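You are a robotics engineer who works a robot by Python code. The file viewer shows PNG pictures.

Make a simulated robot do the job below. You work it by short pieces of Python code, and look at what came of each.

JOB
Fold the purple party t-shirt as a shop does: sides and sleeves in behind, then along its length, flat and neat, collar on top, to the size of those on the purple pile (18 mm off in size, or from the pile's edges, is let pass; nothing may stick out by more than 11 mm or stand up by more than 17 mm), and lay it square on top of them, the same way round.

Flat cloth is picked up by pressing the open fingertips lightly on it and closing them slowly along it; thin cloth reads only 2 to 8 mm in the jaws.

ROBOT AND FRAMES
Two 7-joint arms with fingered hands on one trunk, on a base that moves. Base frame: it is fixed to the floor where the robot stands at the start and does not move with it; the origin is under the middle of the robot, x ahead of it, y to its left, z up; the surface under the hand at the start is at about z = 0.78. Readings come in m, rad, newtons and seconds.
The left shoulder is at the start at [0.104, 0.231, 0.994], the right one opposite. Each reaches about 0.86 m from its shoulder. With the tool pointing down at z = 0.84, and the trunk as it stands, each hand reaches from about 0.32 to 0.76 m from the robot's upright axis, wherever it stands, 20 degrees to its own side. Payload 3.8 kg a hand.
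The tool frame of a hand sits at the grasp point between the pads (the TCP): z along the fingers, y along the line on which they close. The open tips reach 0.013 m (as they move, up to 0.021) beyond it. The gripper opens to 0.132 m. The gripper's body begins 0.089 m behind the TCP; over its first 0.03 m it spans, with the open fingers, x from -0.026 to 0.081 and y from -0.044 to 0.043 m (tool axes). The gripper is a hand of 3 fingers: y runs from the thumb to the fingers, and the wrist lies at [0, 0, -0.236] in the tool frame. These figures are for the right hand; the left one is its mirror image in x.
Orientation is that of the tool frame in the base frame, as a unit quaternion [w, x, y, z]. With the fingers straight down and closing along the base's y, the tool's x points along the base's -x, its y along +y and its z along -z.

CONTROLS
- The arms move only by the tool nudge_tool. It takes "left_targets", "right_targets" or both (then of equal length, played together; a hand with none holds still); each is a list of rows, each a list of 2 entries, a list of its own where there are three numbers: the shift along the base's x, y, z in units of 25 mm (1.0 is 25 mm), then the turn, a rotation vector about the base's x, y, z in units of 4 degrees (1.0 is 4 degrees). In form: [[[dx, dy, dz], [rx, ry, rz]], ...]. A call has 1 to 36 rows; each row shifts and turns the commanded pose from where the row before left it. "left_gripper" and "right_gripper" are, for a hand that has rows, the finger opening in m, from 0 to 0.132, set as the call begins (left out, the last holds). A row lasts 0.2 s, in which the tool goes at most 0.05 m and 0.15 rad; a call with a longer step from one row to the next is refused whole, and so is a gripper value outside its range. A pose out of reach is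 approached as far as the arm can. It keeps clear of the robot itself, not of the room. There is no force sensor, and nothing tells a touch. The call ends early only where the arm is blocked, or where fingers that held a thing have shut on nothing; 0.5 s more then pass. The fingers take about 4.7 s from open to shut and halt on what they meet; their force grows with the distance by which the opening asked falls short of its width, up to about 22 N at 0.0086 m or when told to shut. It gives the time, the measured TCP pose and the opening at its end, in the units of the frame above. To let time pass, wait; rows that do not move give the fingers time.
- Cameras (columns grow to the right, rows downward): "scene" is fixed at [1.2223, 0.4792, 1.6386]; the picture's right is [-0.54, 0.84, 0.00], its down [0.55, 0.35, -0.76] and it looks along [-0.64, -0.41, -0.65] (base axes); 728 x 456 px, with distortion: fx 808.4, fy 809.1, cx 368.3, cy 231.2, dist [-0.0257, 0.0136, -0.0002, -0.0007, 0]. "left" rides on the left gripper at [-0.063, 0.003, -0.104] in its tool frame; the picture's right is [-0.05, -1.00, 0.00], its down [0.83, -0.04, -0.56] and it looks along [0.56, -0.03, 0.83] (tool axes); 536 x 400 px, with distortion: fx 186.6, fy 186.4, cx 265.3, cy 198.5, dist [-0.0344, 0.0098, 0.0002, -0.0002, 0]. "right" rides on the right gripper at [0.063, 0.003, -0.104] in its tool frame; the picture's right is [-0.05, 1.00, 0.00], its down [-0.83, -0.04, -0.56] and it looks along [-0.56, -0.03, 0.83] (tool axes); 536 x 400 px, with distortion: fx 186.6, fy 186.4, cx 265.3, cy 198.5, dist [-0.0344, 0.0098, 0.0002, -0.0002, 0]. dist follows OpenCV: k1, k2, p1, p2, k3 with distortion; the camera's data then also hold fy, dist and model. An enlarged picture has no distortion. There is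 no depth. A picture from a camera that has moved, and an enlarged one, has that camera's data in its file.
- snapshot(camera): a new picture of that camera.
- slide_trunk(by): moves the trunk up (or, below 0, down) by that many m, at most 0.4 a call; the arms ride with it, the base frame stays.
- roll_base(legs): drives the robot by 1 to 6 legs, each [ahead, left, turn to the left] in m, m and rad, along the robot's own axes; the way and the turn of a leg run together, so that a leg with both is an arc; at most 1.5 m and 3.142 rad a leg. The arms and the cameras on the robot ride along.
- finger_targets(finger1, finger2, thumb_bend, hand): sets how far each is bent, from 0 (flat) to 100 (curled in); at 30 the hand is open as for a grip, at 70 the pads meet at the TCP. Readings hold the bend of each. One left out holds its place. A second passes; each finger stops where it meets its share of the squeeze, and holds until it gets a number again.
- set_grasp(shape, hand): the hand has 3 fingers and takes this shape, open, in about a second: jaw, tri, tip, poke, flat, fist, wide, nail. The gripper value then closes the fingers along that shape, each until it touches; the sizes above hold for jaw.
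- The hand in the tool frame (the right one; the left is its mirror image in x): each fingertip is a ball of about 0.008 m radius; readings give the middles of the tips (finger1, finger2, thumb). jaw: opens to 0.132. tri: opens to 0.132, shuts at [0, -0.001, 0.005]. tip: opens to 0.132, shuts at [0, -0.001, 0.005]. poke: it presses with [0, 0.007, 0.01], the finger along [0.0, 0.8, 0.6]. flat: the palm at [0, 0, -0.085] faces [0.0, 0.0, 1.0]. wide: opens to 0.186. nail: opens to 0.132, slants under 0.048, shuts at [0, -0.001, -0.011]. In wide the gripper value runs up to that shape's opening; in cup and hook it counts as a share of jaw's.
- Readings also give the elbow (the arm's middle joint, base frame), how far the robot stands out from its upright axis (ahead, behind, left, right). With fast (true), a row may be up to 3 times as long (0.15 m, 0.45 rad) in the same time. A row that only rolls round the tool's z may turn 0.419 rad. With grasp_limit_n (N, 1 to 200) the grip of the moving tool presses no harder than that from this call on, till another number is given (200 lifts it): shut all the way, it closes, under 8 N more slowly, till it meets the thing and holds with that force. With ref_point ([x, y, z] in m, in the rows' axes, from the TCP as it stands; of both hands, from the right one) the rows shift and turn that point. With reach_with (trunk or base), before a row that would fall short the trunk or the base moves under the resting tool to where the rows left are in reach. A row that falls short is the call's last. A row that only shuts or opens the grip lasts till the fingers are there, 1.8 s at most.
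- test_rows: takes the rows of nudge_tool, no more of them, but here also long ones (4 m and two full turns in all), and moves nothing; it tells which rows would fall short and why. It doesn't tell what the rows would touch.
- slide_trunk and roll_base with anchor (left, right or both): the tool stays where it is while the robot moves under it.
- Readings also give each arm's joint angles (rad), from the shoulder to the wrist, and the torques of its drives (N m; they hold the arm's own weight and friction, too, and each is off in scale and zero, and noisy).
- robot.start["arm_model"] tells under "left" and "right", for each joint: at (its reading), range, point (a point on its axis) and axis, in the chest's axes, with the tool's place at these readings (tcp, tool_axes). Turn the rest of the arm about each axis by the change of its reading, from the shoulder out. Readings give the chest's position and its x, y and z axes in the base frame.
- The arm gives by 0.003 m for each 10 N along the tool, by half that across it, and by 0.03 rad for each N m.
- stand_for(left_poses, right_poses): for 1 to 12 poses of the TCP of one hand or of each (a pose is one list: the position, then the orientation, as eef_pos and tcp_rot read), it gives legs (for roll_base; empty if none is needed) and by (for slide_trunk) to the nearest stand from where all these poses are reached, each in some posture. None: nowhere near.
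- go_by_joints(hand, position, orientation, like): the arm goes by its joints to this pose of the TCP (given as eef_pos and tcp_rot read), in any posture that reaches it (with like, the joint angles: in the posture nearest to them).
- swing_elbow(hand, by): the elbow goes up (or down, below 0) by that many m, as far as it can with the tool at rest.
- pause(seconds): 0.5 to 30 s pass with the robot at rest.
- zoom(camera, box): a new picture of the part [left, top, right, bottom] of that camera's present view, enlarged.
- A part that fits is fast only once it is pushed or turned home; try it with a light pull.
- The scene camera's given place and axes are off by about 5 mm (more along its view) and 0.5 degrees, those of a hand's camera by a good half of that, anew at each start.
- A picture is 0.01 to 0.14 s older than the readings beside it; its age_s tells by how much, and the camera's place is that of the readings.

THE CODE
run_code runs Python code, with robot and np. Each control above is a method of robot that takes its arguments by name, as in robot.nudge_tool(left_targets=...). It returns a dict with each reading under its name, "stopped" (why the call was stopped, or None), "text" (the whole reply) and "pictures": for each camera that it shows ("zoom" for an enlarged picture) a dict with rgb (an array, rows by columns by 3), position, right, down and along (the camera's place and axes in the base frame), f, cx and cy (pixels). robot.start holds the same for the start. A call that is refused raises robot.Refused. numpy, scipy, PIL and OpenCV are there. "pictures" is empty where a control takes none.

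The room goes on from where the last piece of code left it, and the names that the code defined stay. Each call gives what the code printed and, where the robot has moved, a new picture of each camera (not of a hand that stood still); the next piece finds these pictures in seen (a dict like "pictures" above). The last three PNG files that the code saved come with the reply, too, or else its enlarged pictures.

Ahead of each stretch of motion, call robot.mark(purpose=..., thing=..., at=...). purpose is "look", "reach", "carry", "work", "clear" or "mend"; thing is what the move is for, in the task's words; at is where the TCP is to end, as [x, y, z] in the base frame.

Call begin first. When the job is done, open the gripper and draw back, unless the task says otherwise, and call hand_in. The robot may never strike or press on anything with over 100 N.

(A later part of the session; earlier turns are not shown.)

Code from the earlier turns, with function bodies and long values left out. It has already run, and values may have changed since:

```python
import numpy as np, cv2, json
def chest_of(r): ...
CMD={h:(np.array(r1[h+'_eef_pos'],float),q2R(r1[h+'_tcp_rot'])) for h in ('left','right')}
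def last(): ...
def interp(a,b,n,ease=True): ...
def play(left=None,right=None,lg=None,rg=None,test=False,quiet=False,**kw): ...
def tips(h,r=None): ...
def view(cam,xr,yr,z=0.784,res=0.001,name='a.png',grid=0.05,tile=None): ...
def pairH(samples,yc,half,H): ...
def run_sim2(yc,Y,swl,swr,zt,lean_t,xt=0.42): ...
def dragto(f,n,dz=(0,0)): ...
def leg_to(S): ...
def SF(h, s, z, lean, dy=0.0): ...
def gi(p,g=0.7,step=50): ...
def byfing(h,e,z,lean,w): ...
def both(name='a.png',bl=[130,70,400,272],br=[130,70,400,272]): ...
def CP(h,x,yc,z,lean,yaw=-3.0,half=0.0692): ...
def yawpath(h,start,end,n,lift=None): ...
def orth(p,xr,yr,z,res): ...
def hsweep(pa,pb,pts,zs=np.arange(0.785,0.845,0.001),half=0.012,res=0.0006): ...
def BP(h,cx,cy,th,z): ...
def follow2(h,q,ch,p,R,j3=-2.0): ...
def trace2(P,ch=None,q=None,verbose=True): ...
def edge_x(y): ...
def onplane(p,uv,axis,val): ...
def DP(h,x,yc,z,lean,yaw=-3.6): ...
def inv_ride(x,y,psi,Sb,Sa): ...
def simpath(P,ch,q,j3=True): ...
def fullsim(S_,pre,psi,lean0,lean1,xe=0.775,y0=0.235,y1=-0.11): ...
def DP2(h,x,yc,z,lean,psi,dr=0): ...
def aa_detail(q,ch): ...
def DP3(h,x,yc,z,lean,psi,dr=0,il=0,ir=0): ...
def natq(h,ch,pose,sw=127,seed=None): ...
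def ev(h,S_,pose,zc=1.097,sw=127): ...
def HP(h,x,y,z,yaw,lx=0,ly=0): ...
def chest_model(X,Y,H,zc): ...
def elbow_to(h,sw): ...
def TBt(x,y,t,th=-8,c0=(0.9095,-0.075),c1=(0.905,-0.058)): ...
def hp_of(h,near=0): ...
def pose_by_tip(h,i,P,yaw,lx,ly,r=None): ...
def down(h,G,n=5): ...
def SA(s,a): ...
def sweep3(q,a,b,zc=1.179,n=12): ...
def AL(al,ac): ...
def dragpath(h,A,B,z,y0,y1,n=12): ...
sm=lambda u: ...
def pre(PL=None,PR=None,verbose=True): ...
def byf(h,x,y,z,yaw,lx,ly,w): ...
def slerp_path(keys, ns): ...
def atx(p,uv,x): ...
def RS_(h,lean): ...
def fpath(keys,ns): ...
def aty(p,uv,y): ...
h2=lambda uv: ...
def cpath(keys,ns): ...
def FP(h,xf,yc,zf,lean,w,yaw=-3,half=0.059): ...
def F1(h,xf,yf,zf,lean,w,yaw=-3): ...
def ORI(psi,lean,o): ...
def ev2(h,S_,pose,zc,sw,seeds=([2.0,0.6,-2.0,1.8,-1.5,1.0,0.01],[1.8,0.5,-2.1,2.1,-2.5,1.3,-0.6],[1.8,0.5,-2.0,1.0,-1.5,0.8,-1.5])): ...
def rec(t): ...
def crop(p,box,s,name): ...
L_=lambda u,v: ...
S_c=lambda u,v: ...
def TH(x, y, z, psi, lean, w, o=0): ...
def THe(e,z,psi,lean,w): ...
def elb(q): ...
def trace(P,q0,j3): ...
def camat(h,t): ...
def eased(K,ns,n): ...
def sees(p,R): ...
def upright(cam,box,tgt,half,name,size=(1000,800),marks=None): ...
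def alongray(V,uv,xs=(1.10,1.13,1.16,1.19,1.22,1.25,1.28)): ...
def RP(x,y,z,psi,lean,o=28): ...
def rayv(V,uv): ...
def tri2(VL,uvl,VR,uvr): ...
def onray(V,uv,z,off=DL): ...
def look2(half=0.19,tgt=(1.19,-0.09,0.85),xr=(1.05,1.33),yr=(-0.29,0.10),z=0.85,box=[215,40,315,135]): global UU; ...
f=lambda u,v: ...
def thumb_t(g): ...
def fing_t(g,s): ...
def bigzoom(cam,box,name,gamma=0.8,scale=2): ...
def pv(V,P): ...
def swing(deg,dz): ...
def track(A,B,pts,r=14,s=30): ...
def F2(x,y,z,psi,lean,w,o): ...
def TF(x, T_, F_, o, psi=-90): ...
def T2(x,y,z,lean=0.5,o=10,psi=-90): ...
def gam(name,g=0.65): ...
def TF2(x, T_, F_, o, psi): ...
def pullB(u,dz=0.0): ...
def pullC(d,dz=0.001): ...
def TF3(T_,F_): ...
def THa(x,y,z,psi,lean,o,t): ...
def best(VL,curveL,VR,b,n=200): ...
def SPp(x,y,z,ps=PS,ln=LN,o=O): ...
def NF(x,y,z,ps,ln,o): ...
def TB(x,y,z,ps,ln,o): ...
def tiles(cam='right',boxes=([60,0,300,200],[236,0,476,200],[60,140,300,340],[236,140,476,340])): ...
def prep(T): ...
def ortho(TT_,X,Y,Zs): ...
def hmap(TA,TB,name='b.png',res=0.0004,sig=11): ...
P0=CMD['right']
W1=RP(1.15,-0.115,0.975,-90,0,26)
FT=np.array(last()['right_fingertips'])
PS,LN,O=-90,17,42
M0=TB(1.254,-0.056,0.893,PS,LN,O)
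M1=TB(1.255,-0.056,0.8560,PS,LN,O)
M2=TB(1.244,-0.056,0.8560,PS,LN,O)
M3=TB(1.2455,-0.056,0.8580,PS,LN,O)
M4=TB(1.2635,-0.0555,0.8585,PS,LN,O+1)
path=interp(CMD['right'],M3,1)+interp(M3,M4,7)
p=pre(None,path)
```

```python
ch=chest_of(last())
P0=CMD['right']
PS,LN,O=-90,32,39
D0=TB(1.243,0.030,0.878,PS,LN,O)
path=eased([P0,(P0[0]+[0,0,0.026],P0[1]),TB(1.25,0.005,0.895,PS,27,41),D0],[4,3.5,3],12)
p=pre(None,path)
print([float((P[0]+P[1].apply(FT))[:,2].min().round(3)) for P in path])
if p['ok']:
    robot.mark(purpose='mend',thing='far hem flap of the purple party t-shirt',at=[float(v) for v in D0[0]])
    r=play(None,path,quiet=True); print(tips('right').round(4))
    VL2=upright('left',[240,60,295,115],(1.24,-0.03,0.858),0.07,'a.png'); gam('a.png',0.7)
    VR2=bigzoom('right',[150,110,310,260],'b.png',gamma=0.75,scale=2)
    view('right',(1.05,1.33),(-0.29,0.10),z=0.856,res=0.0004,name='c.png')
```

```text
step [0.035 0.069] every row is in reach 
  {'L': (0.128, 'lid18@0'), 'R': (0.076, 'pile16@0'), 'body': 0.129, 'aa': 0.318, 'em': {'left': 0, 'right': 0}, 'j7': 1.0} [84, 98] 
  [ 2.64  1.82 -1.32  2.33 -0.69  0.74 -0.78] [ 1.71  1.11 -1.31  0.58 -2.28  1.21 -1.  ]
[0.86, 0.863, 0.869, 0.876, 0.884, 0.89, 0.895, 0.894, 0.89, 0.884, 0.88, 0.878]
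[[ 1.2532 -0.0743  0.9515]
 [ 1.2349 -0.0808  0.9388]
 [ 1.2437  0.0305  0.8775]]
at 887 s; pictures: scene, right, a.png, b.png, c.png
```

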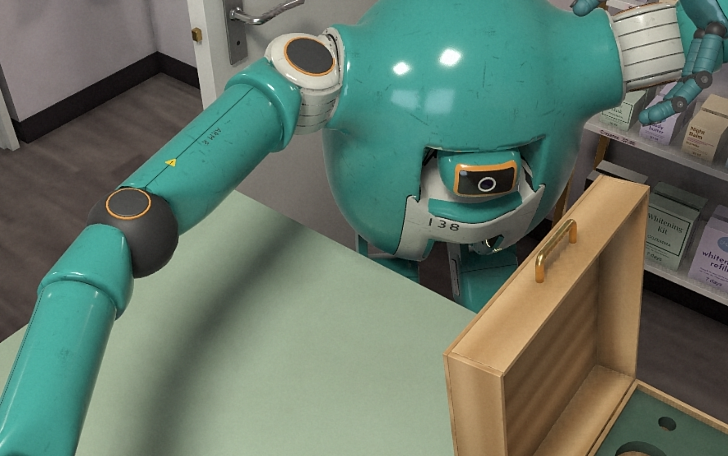

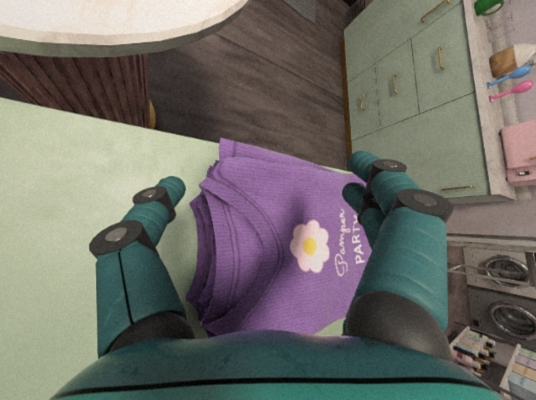

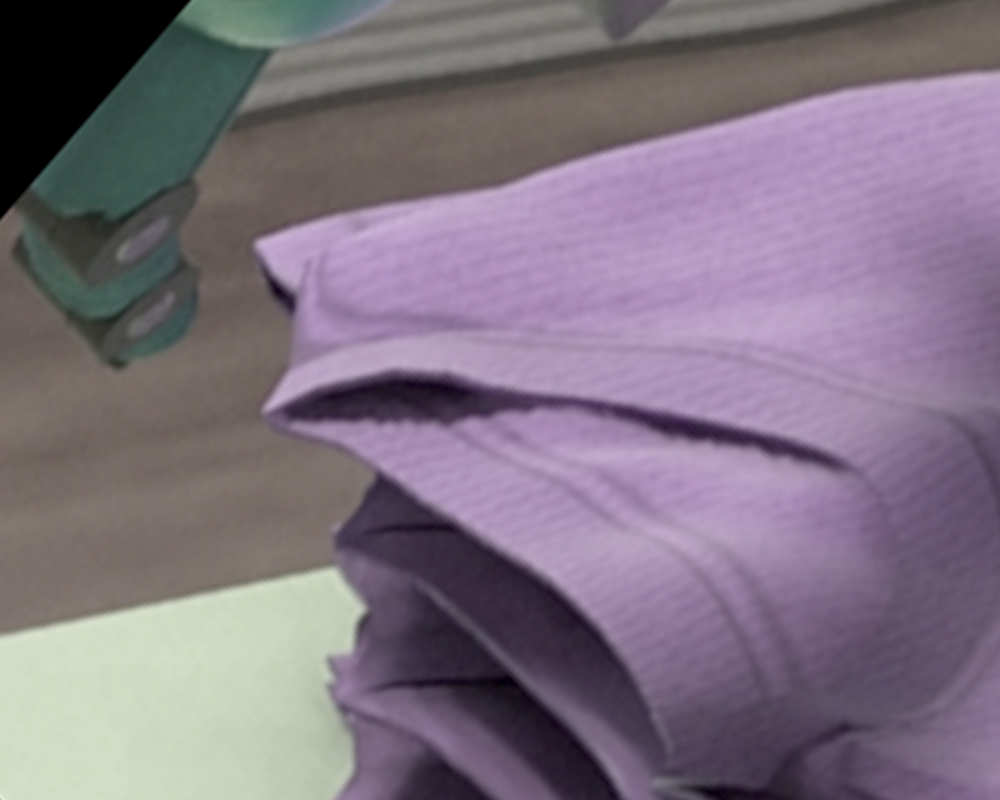

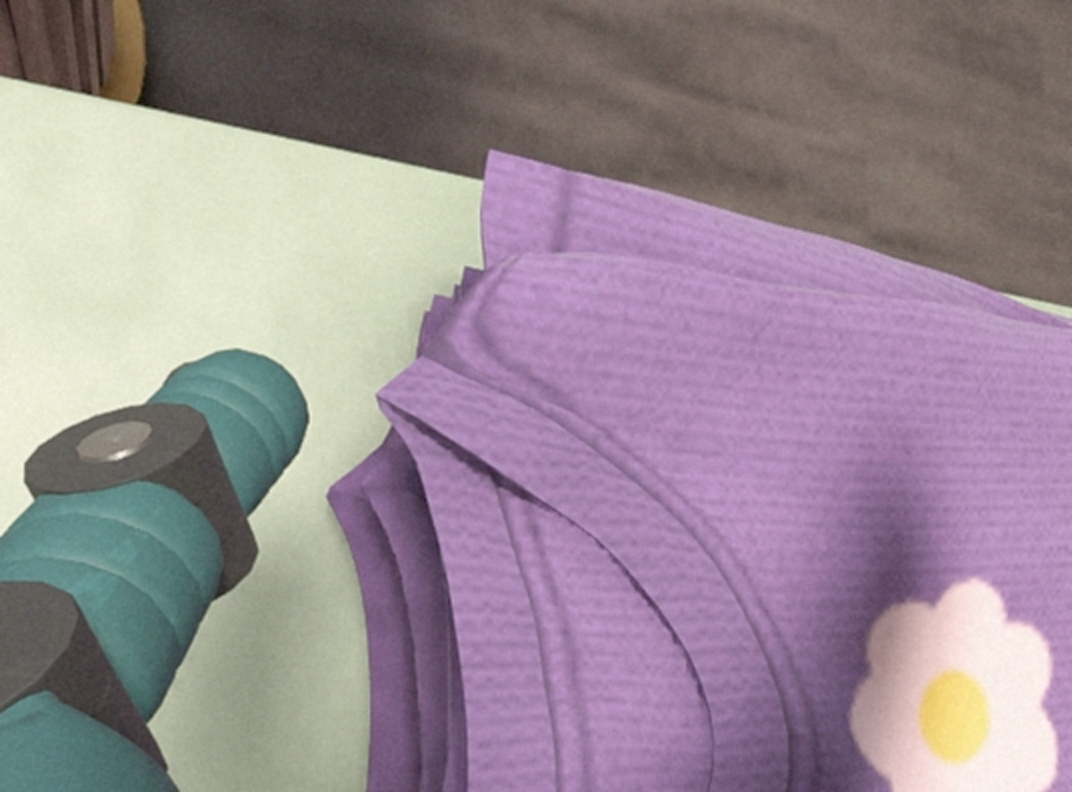

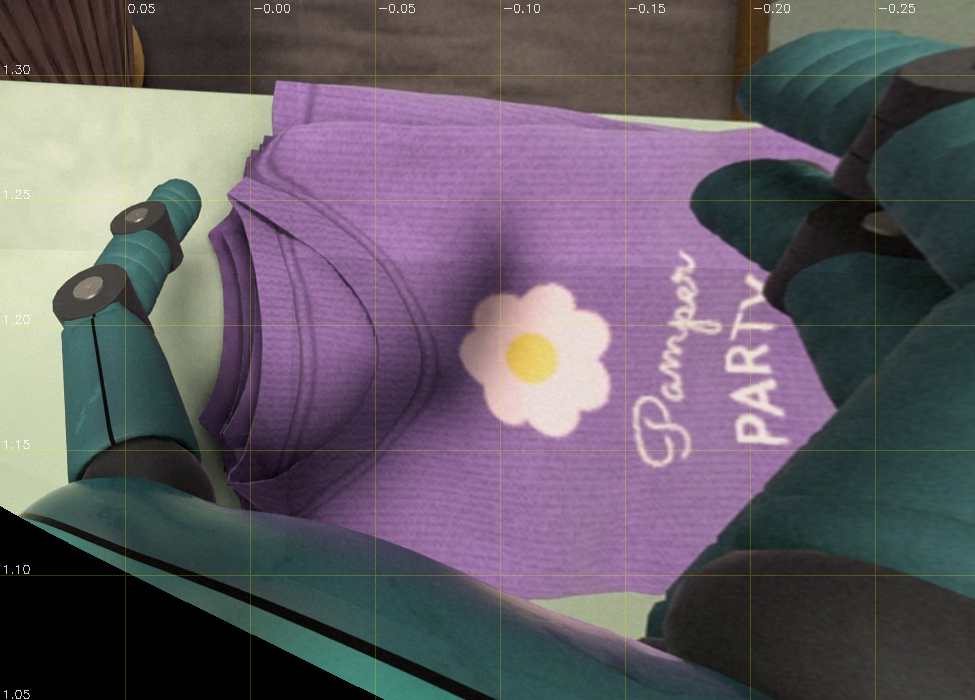

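```python
print('tip',tri2(VL2,(262,411),VR2,(377,396)),'hem corner',tri2(VL2,(254,245),VR2,(490,150)))
ch=chest_of(last())
FT=np.array(last()['right_fingertips'])
D1=TB(1.249,0.022,0.8590,PS,LN,O); D2=TB(1.2495,0.000,0.8588,PS,LN,O); D3=TB(1.2495,-0.012,0.8608,PS,LN,O); D4=TB(1.249,-0.0225,0.8608,PS,LN,O)
path=eased([CMD['right'],TB(1.248,0.028,0.863,PS,LN,O),D1,D2,D3,D4],[2.5,1.2,4,2.5,2.5],14)
p=pre(None,path)
if p['ok']:
    robot.mark(purpose='mend',thing='far hem flap of the purple party t-shirt',at=[float(v) for v in D4[0]])
    r=play(None,path,quiet=True); print(tips('right').round(4))
    VL2=upright('left',[240,60,295,115],(1.24,-0.03,0.858),0.07,'a.png'); gam('a.png',0.7)
    VR2=bigzoom('right',[110,110,270,260],'b.png',gamma=0.75,scale=2)
    view('right',(1.15,1.35),(-0.27,0.05),z=0.852,res=0.0003,name='c.png')
```

```text
tip (array([1.254, 0.012, 0.854]), 0.0032) hem corner (array([ 1.299, -0.008,  0.856]), 0.0028)
step [0.008 0.   ] every row is in reach 
  {'L': (0.128, 'lid18@0'), 'R': (0.086, 'pile16@5'), 'body': 0.129, 'aa': 0.318, 'em': {'left': 0, 'right': 0}, 'j7': 1.02} [84, 100] 
  [ 2.64  1.82 -1.32  2.33 -0.69  0.74 -0.78] [ 1.63  1.22 -1.29  0.66 -2.26  1.15 -1.  ]
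[[ 1.2592 -0.1259  0.934 ]
 [ 1.2409 -0.1324  0.9212]
 [ 1.2499 -0.0209  0.8603]]
at 890 s; pictures: scene, right, a.png, b.png, c.png
```

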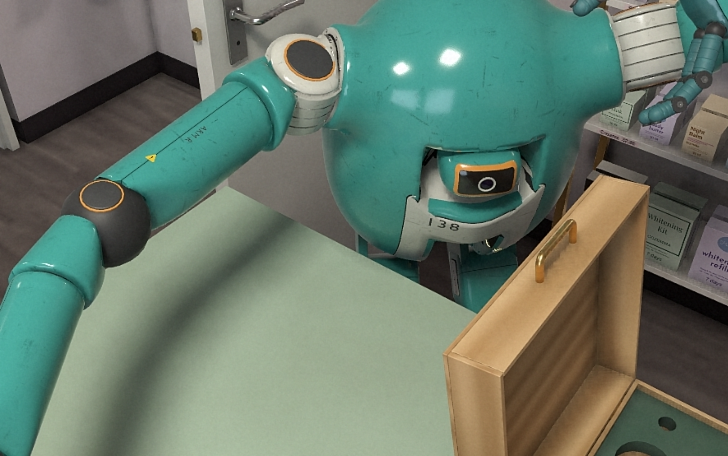

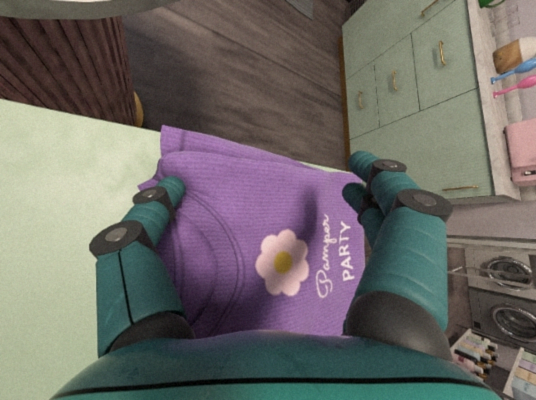

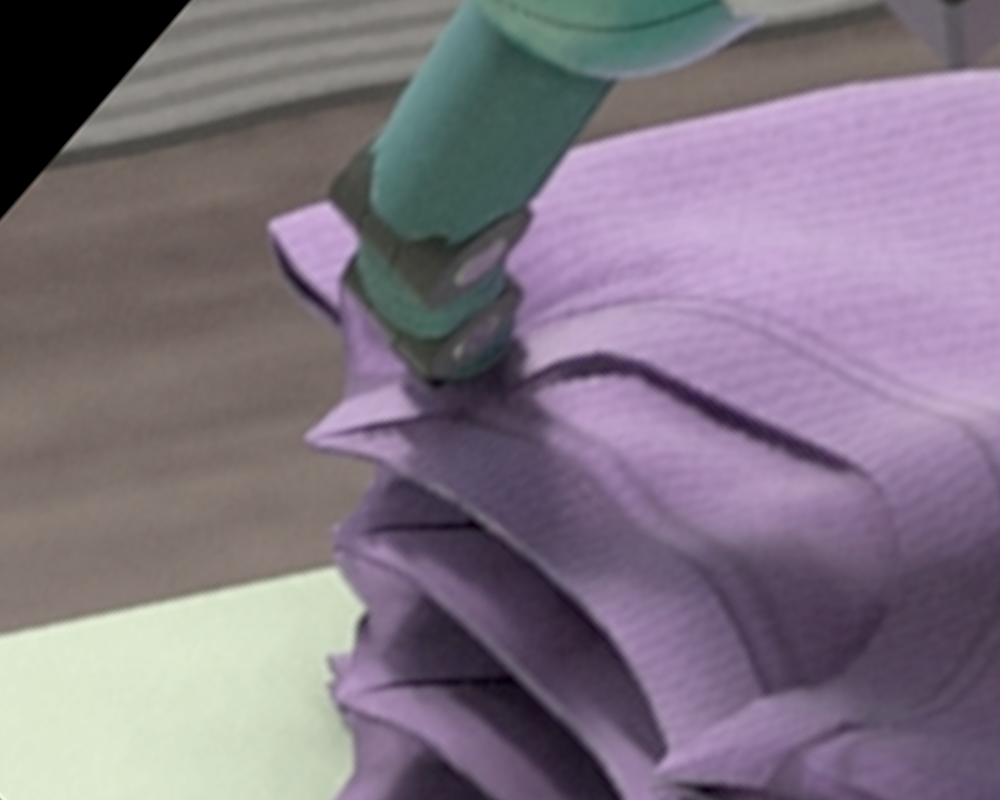

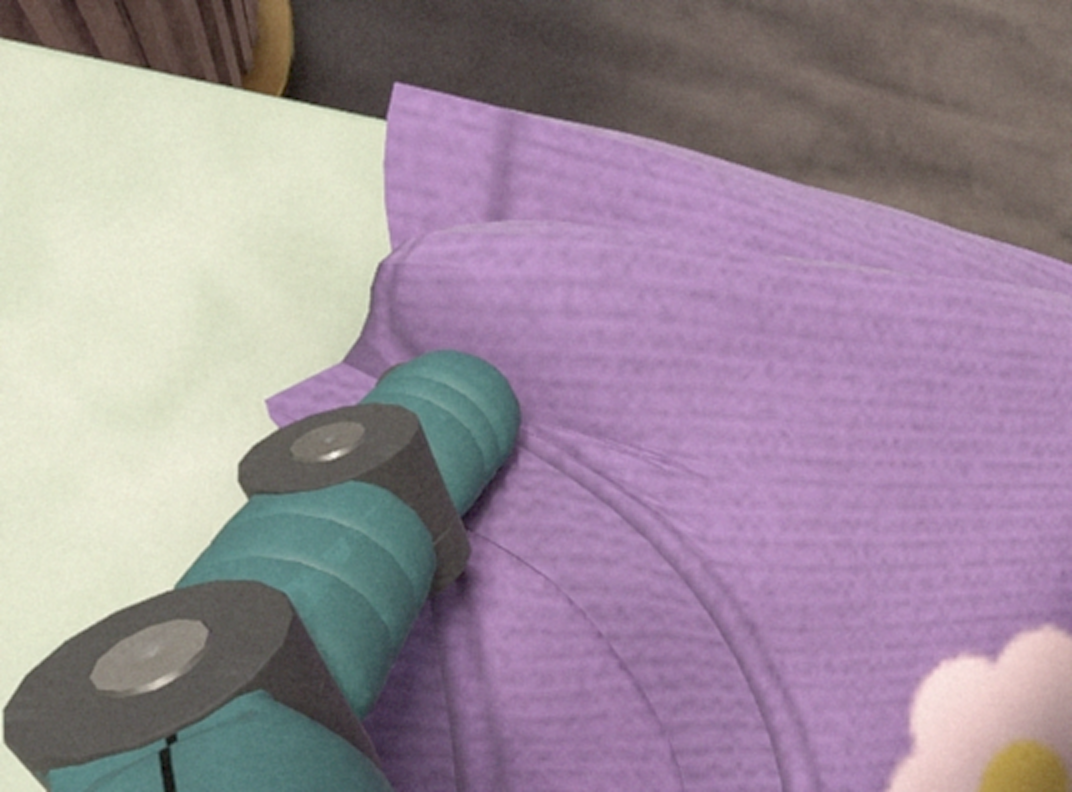

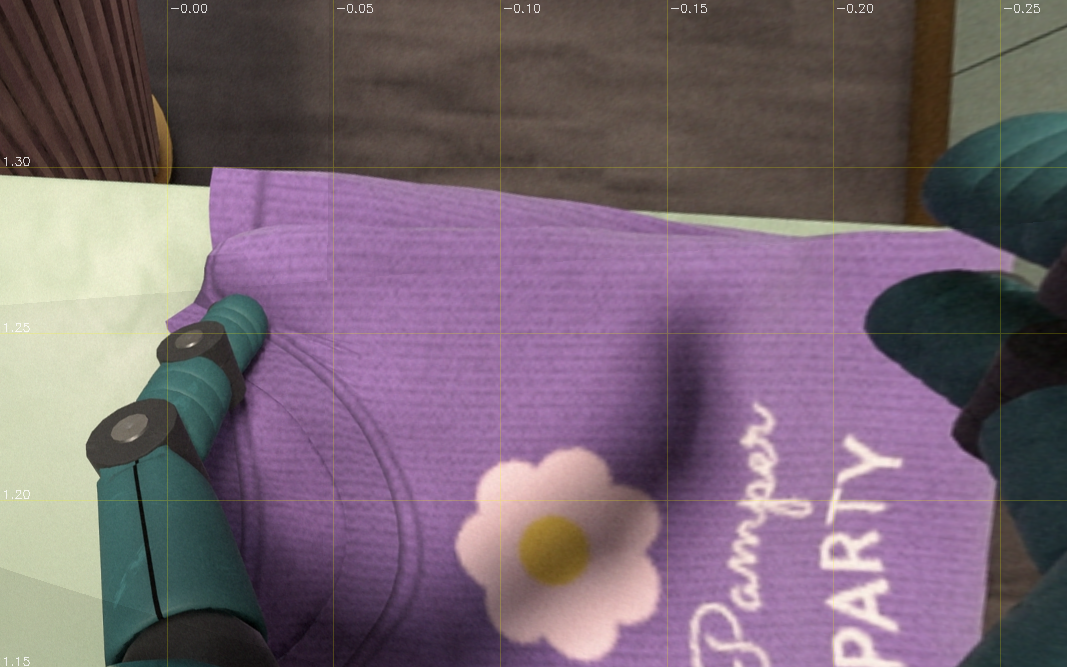

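```python
ch=chest_of(last())
E1=TB(1.249,-0.0255,0.8600,PS,LN,O); E2=TB(1.2485,-0.026,0.8535,PS,LN,O); E3=TB(1.2335,-0.0245,0.8535,PS,LN,O)
path=[E1]+interp(E1,E2,3)+interp(E2,E3,6)
p=pre(None,path)
if p['ok']:
    robot.mark(purpose='mend',thing='far hem flap of the purple party t-shirt',at=[float(v) for v in E3[0]])
    r=play(None,path,quiet=True); print(tips('right').round(4))
    VL2=upright('left',[240,60,295,115],(1.24,-0.03,0.858),0.07,'a.png'); gam('a.png',0.7)
    view('right',(1.15,1.35),(-0.27,0.05),z=0.852,res=0.0003,name='c.png')
```

```text
step [0.003 0.   ] every row is in reach 
  {'L': (0.127, 'lid18@0'), 'R': (0.081, 'pile16@3'), 'body': 0.129, 'aa': 0.319, 'em': {'left': 0, 'right': 0}, 'j7': 0.99} [84, 102] 
  [ 2.64  1.82 -1.32  2.33 -0.69  0.74 -0.78] [ 1.59  1.29 -1.3   0.84 -2.27  1.19 -0.9 ]
[[ 1.2432 -0.1276  0.9292]
 [ 1.225  -0.134   0.9162]
 [ 1.2347 -0.022   0.8562]]
at 893 s; pictures: scene, right, a.png, c.png
```

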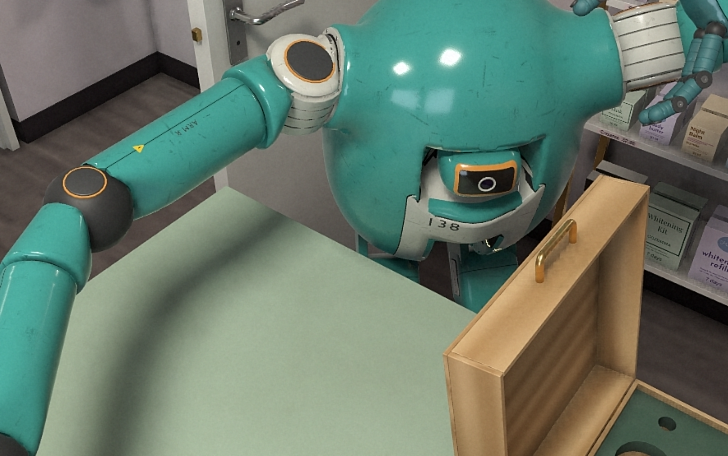

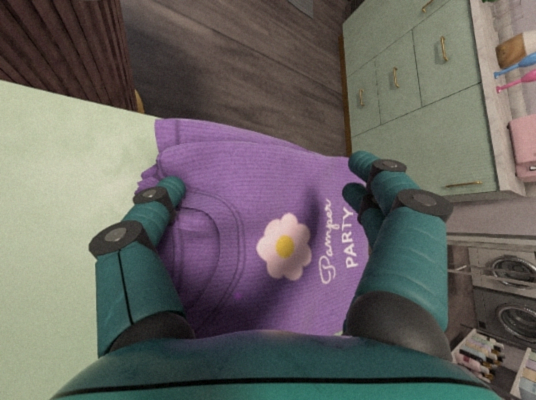

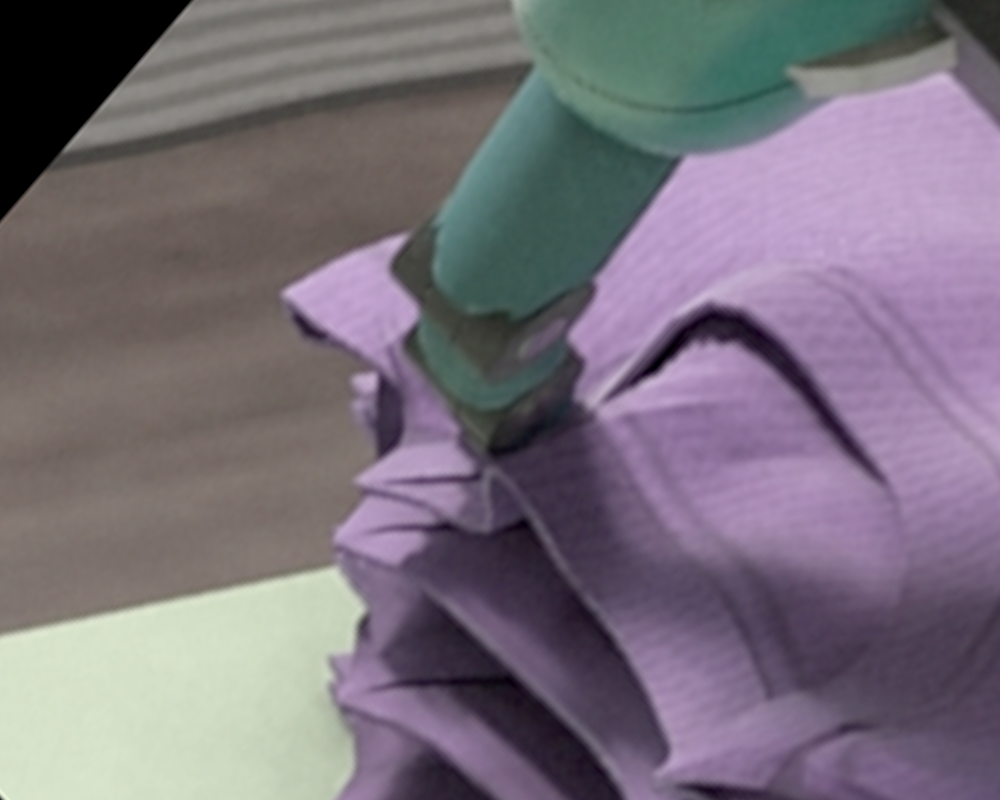

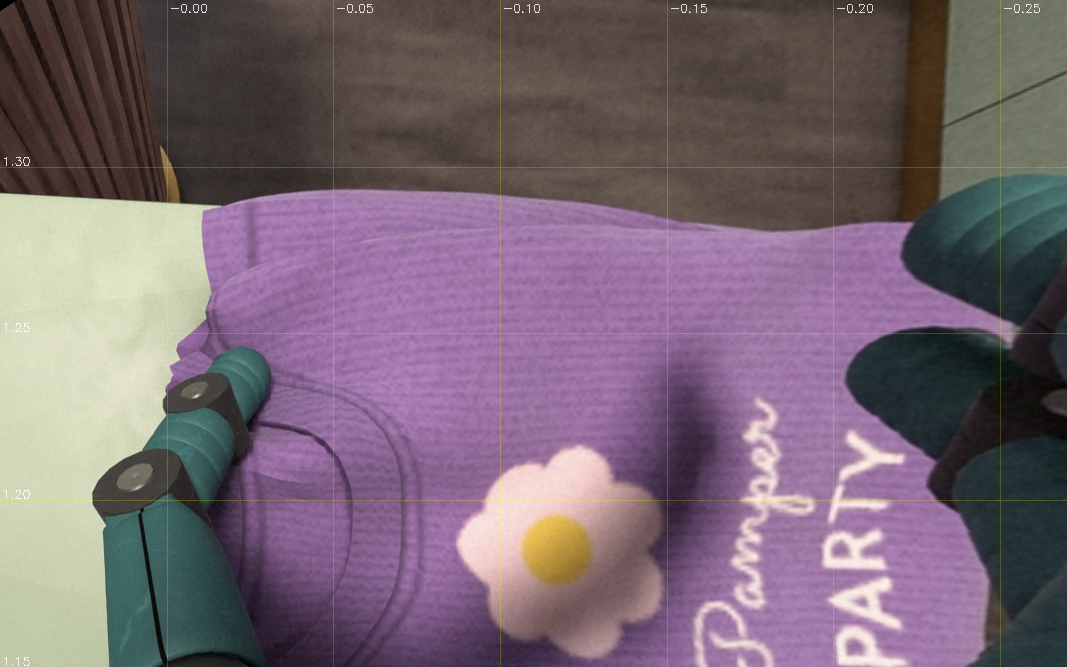

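```python
ch=chest_of(last())
E4=TB(1.2225,-0.0205,0.8537,PS,LN,O)
path=interp(CMD['right'],E4,5)
p=pre(None,path)
if p['ok']:
    robot.mark(purpose='mend',thing='far hem flap of the purple party t-shirt',at=[float(v) for v in E4[0]])
    r=play(None,path,quiet=True); print(tips('right').round(4))
    VL2=upright('left',[240,60,295,115],(1.24,-0.03,0.858),0.07,'a.png'); gam('a.png',0.7)
    view('right',(1.15,1.35),(-0.27,0.05),z=0.852,res=0.0003,name='c.png')
```

```text
step [0.003 0.   ] every row is in reach 
  {'L': (0.127, 'lid18@0'), 'R': (0.081, 'pile16@0'), 'body': 0.129, 'aa': 0.319, 'em': {'left': 0, 'right': 0}, 'j7': 0.89} [84, 103] 
  [ 2.64  1.82 -1.32  2.33 -0.69  0.74 -0.78] [ 1.58  1.33 -1.3   0.93 -2.28  1.22 -0.85]
[[ 1.2328 -0.1236  0.9286]
 [ 1.2147 -0.1301  0.9156]
 [ 1.2238 -0.0172  0.8553]]
at 895 s; pictures: scene, right, a.png, c.png
```

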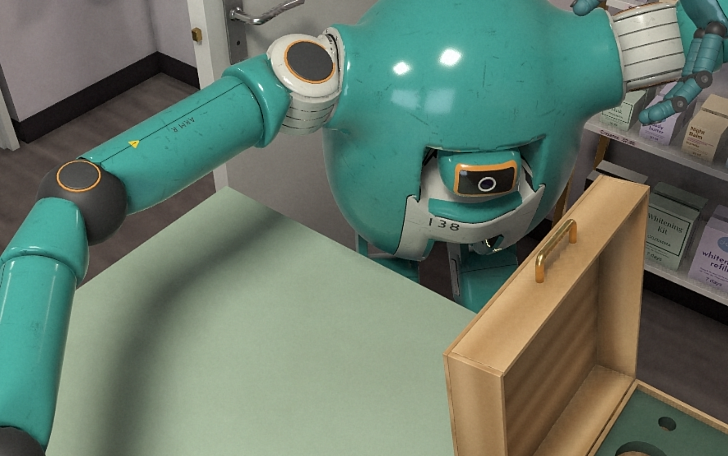

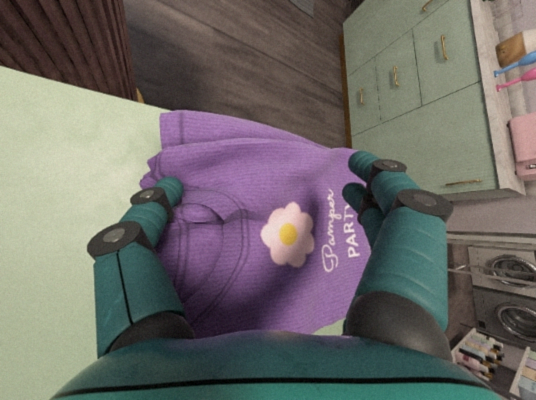

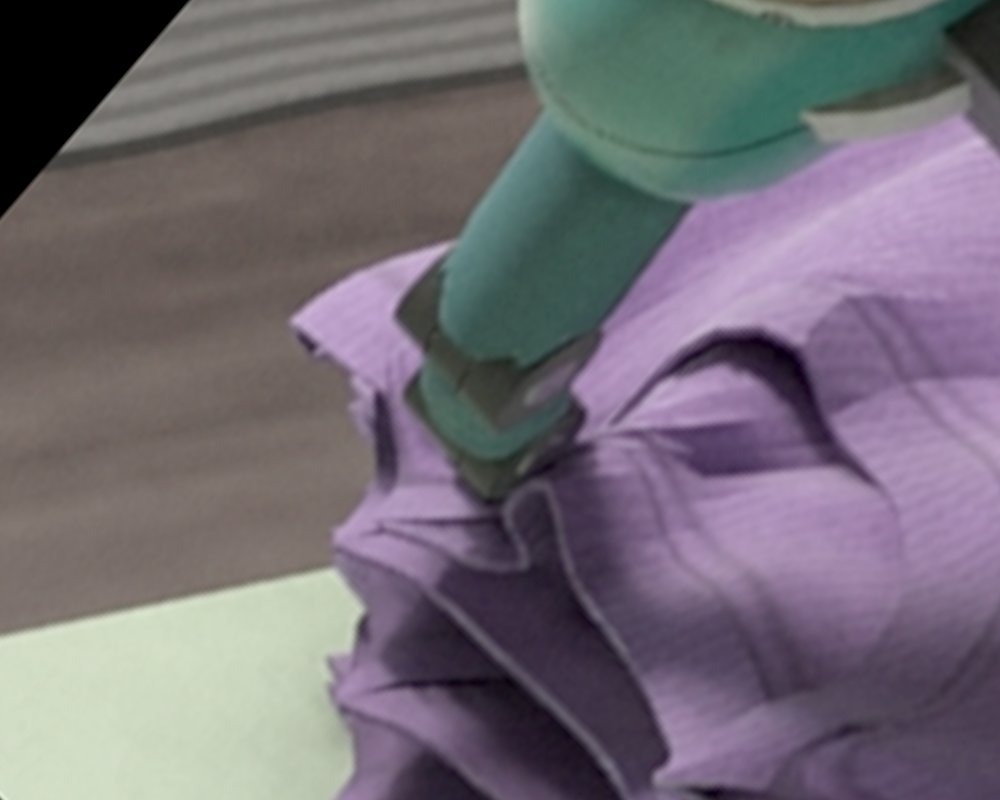

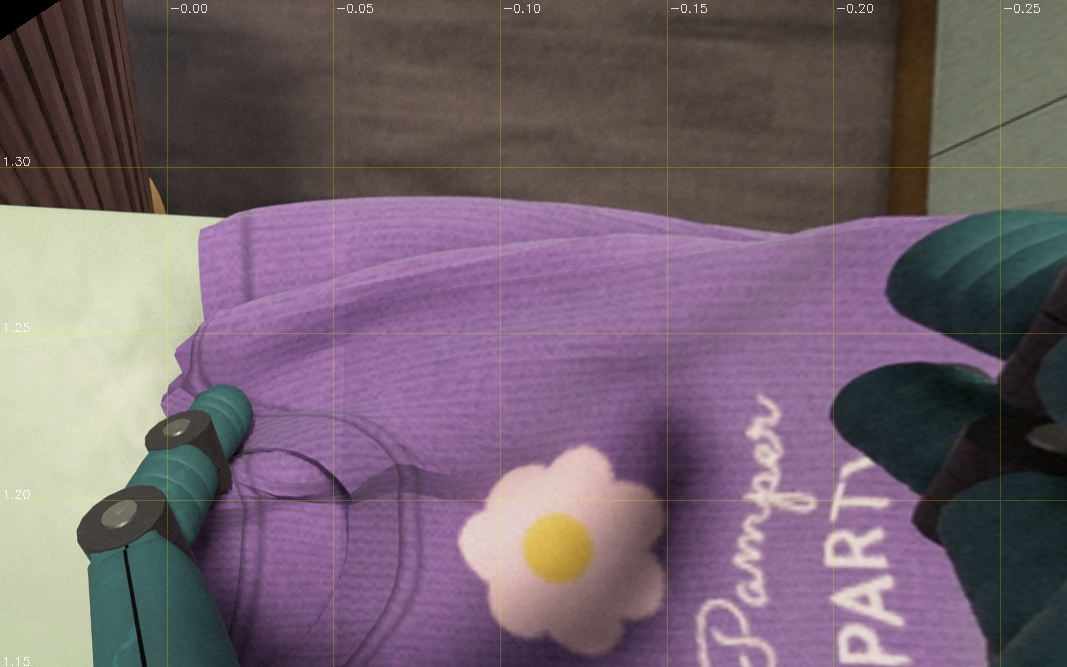

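```python
ch=chest_of(last())
E6=TB(1.2225,-0.020,0.868,PS,LN,O); E7=TB(1.224,-0.022,0.892,PS,LN-4,O); E8=TB(1.238,-0.045,0.925,PS,15,O+2)
path=eased([CMD['right'],E6,E7,E8],[3,3,4],10)
p=pre(None,path)
if p['ok']:
    robot.mark(purpose='clear',thing='far hem flap of the purple party t-shirt',at=[float(v) for v in E8[0]])
    r=play(None,path,quiet=True); print(tips('right').round(4), r['pictures']['right']['position'])
    VL=upright('left',[215,40,315,135],(1.19,-0.09,0.85),0.15,'a.png'); gam('a.png',0.75)
    VR=bigzoom('right',[130,120,400,340],'b.png',gamma=0.75,scale=2)
    view('right',(1.15,1.35),(-0.27,0.05),z=0.856,res=0.0003,name='c.png')
```

```text
step [0.012 0.08 ] every row is in reach 
  {'L': (0.128, 'lid18@0'), 'R': (0.082, 'pile16@0'), 'body': 0.129, 'aa': 0.319, 'em': {'left': 0, 'right': 0}, 'j7': 0.94} [84, 99] 
  [ 2.64  1.82 -1.32  2.33 -0.69  0.74 -0.78] [ 1.56  1.51 -1.17  0.96 -2.04  1.07 -0.94]
Traceback (most recent call last):
  File "code512", line 7, in <module>
    r=play(None,path,quiet=True); print(tips('right').round(4), r['pictures']['right']['position'])
                                                                ~~~~~~~~~~~~~^^^^^^^^^
KeyError: 'right'
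at 898 s; pictures: scene, right
```

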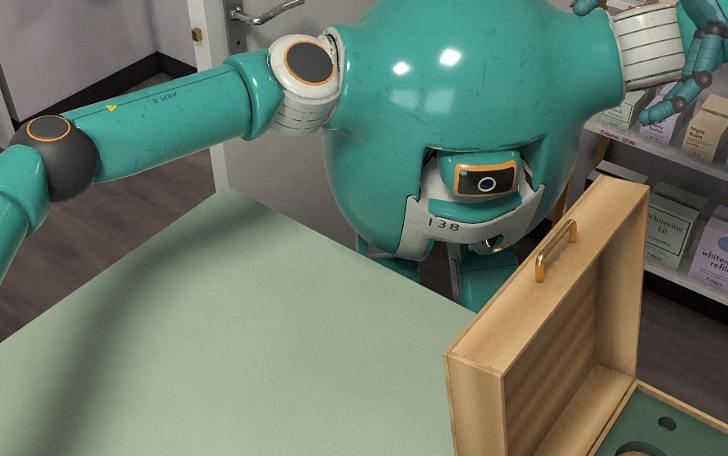

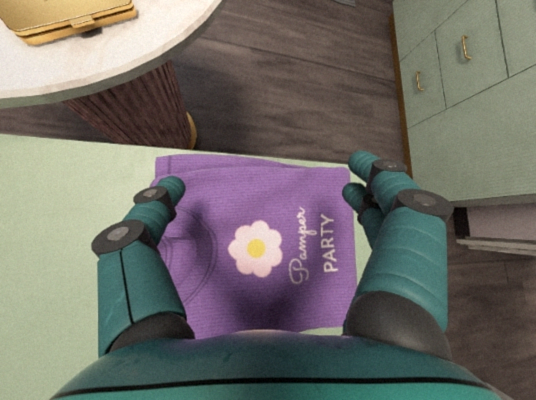

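```python
print(tips('right').round(4))
VL=upright('left',[215,40,315,135],(1.19,-0.09,0.85),0.15,'a.png'); gam('a.png',0.75)
VR=bigzoom('right',[130,120,400,340],'b.png',gamma=0.75,scale=2); print(VR['position'])
view('right',(1.15,1.35),(-0.27,0.05),z=0.856,res=0.0003,name='c.png')
```

```text
[[ 1.2476 -0.1654  0.9648]
 [ 1.2298 -0.168   0.9501]
 [ 1.2385 -0.0442  0.9254]]
[ 1.2146 -0.0765  1.0619]
at 898 s; pictures: a.png, b.png, c.png
```

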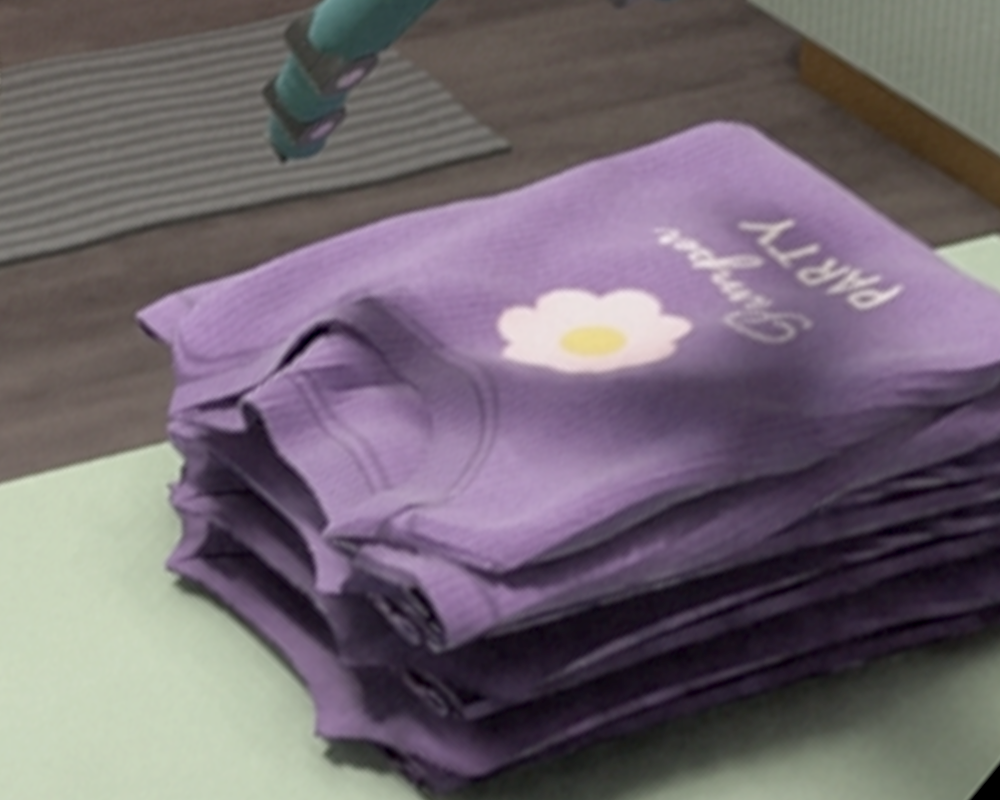

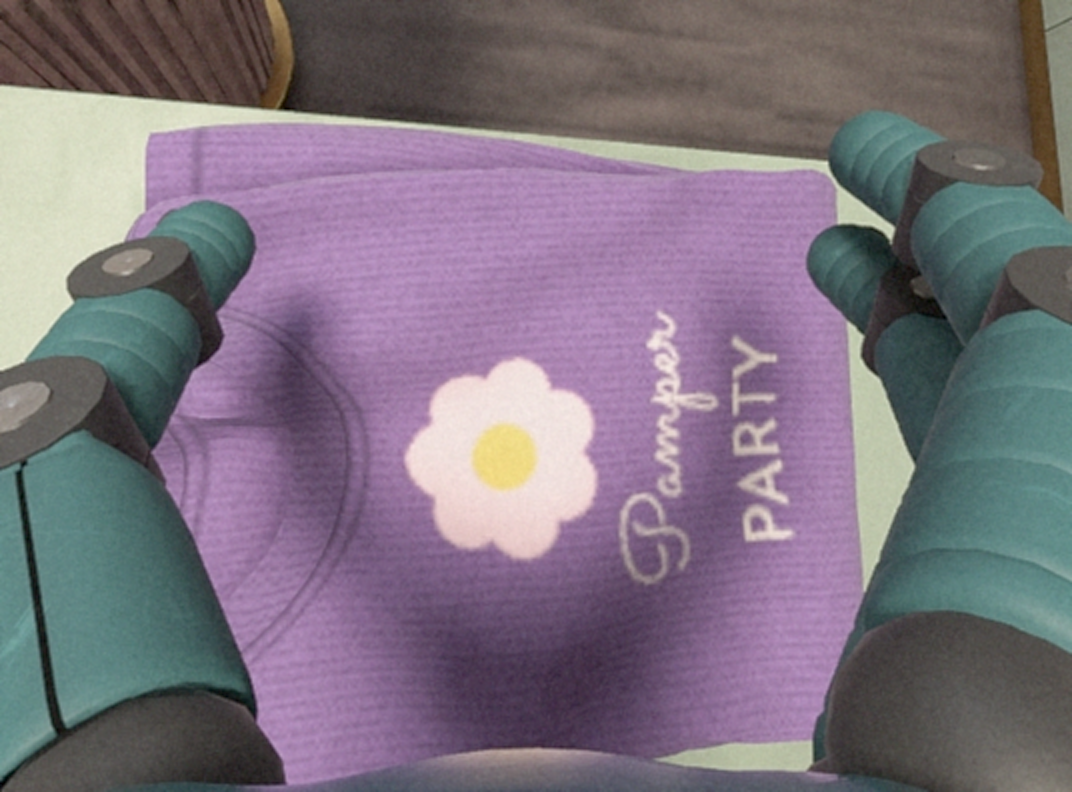

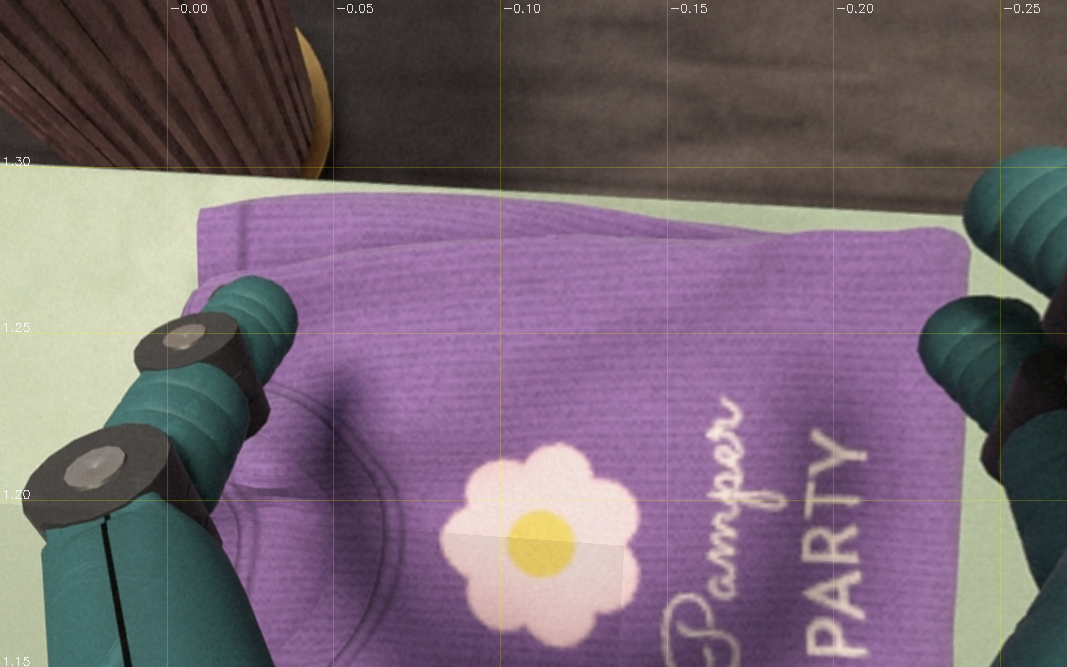

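```python
ch=chest_of(last())
FT=np.array(last()['right_fingertips'])
PS,LN,O=-90,22,39
M0=TB(1.244,-0.070,0.89,PS,LN,O); M1=TB(1.2445,-0.072,0.8530,PS,LN,O); M2=TB(1.2325,-0.071,0.8530,PS,LN,O)
path=eased([CMD['right'],M0,M1],[4,5],10)
p=pre(None,path+interp(M1,M2,5))
if p['ok']:
    robot.mark(purpose='mend',thing='far edge of the purple party t-shirt',at=[float(v) for v in M2[0]])
    r=play(None,path,quiet=True); print(tips('right').round(4))
    view('right',(1.15,1.35),(-0.27,0.05),z=0.856,res=0.0003,name='b.png')
    r=play(None,interp(M1,M2,5),quiet=True); print(tips('right').round(4))
    VL=upright('left',[215,40,315,135],(1.19,-0.09,0.85),0.15,'a.png'); gam('a.png',0.75)
    view('right',(1.15,1.35),(-0.27,0.05),z=0.856,res=0.0003,name='c.png')
```

```text
step [0.011 0.04 ] every row is in reach 
  {'L': (0.127, 'lid18@0'), 'R': (0.076, 'pile16@10'), 'body': 0.129, 'aa': 0.319, 'em': {'left': 0, 'right': 0}, 'j7': 1.0} [84, 105] 
  [ 2.64  1.82 -1.32  2.33 -0.69  0.74 -0.78] [ 1.46  1.46 -1.23  0.94 -2.11  1.03 -0.89]
[[ 1.2546 -0.1858  0.9096]
 [ 1.2364 -0.1897  0.8956]
 [ 1.2444 -0.0694  0.8584]]
[[ 1.2434 -0.1861  0.91  ]
 [ 1.2253 -0.1898  0.8959]
 [ 1.2367 -0.0701  0.8584]]
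at 903 s; pictures: scene, right, b.png, a.png, c.png
```

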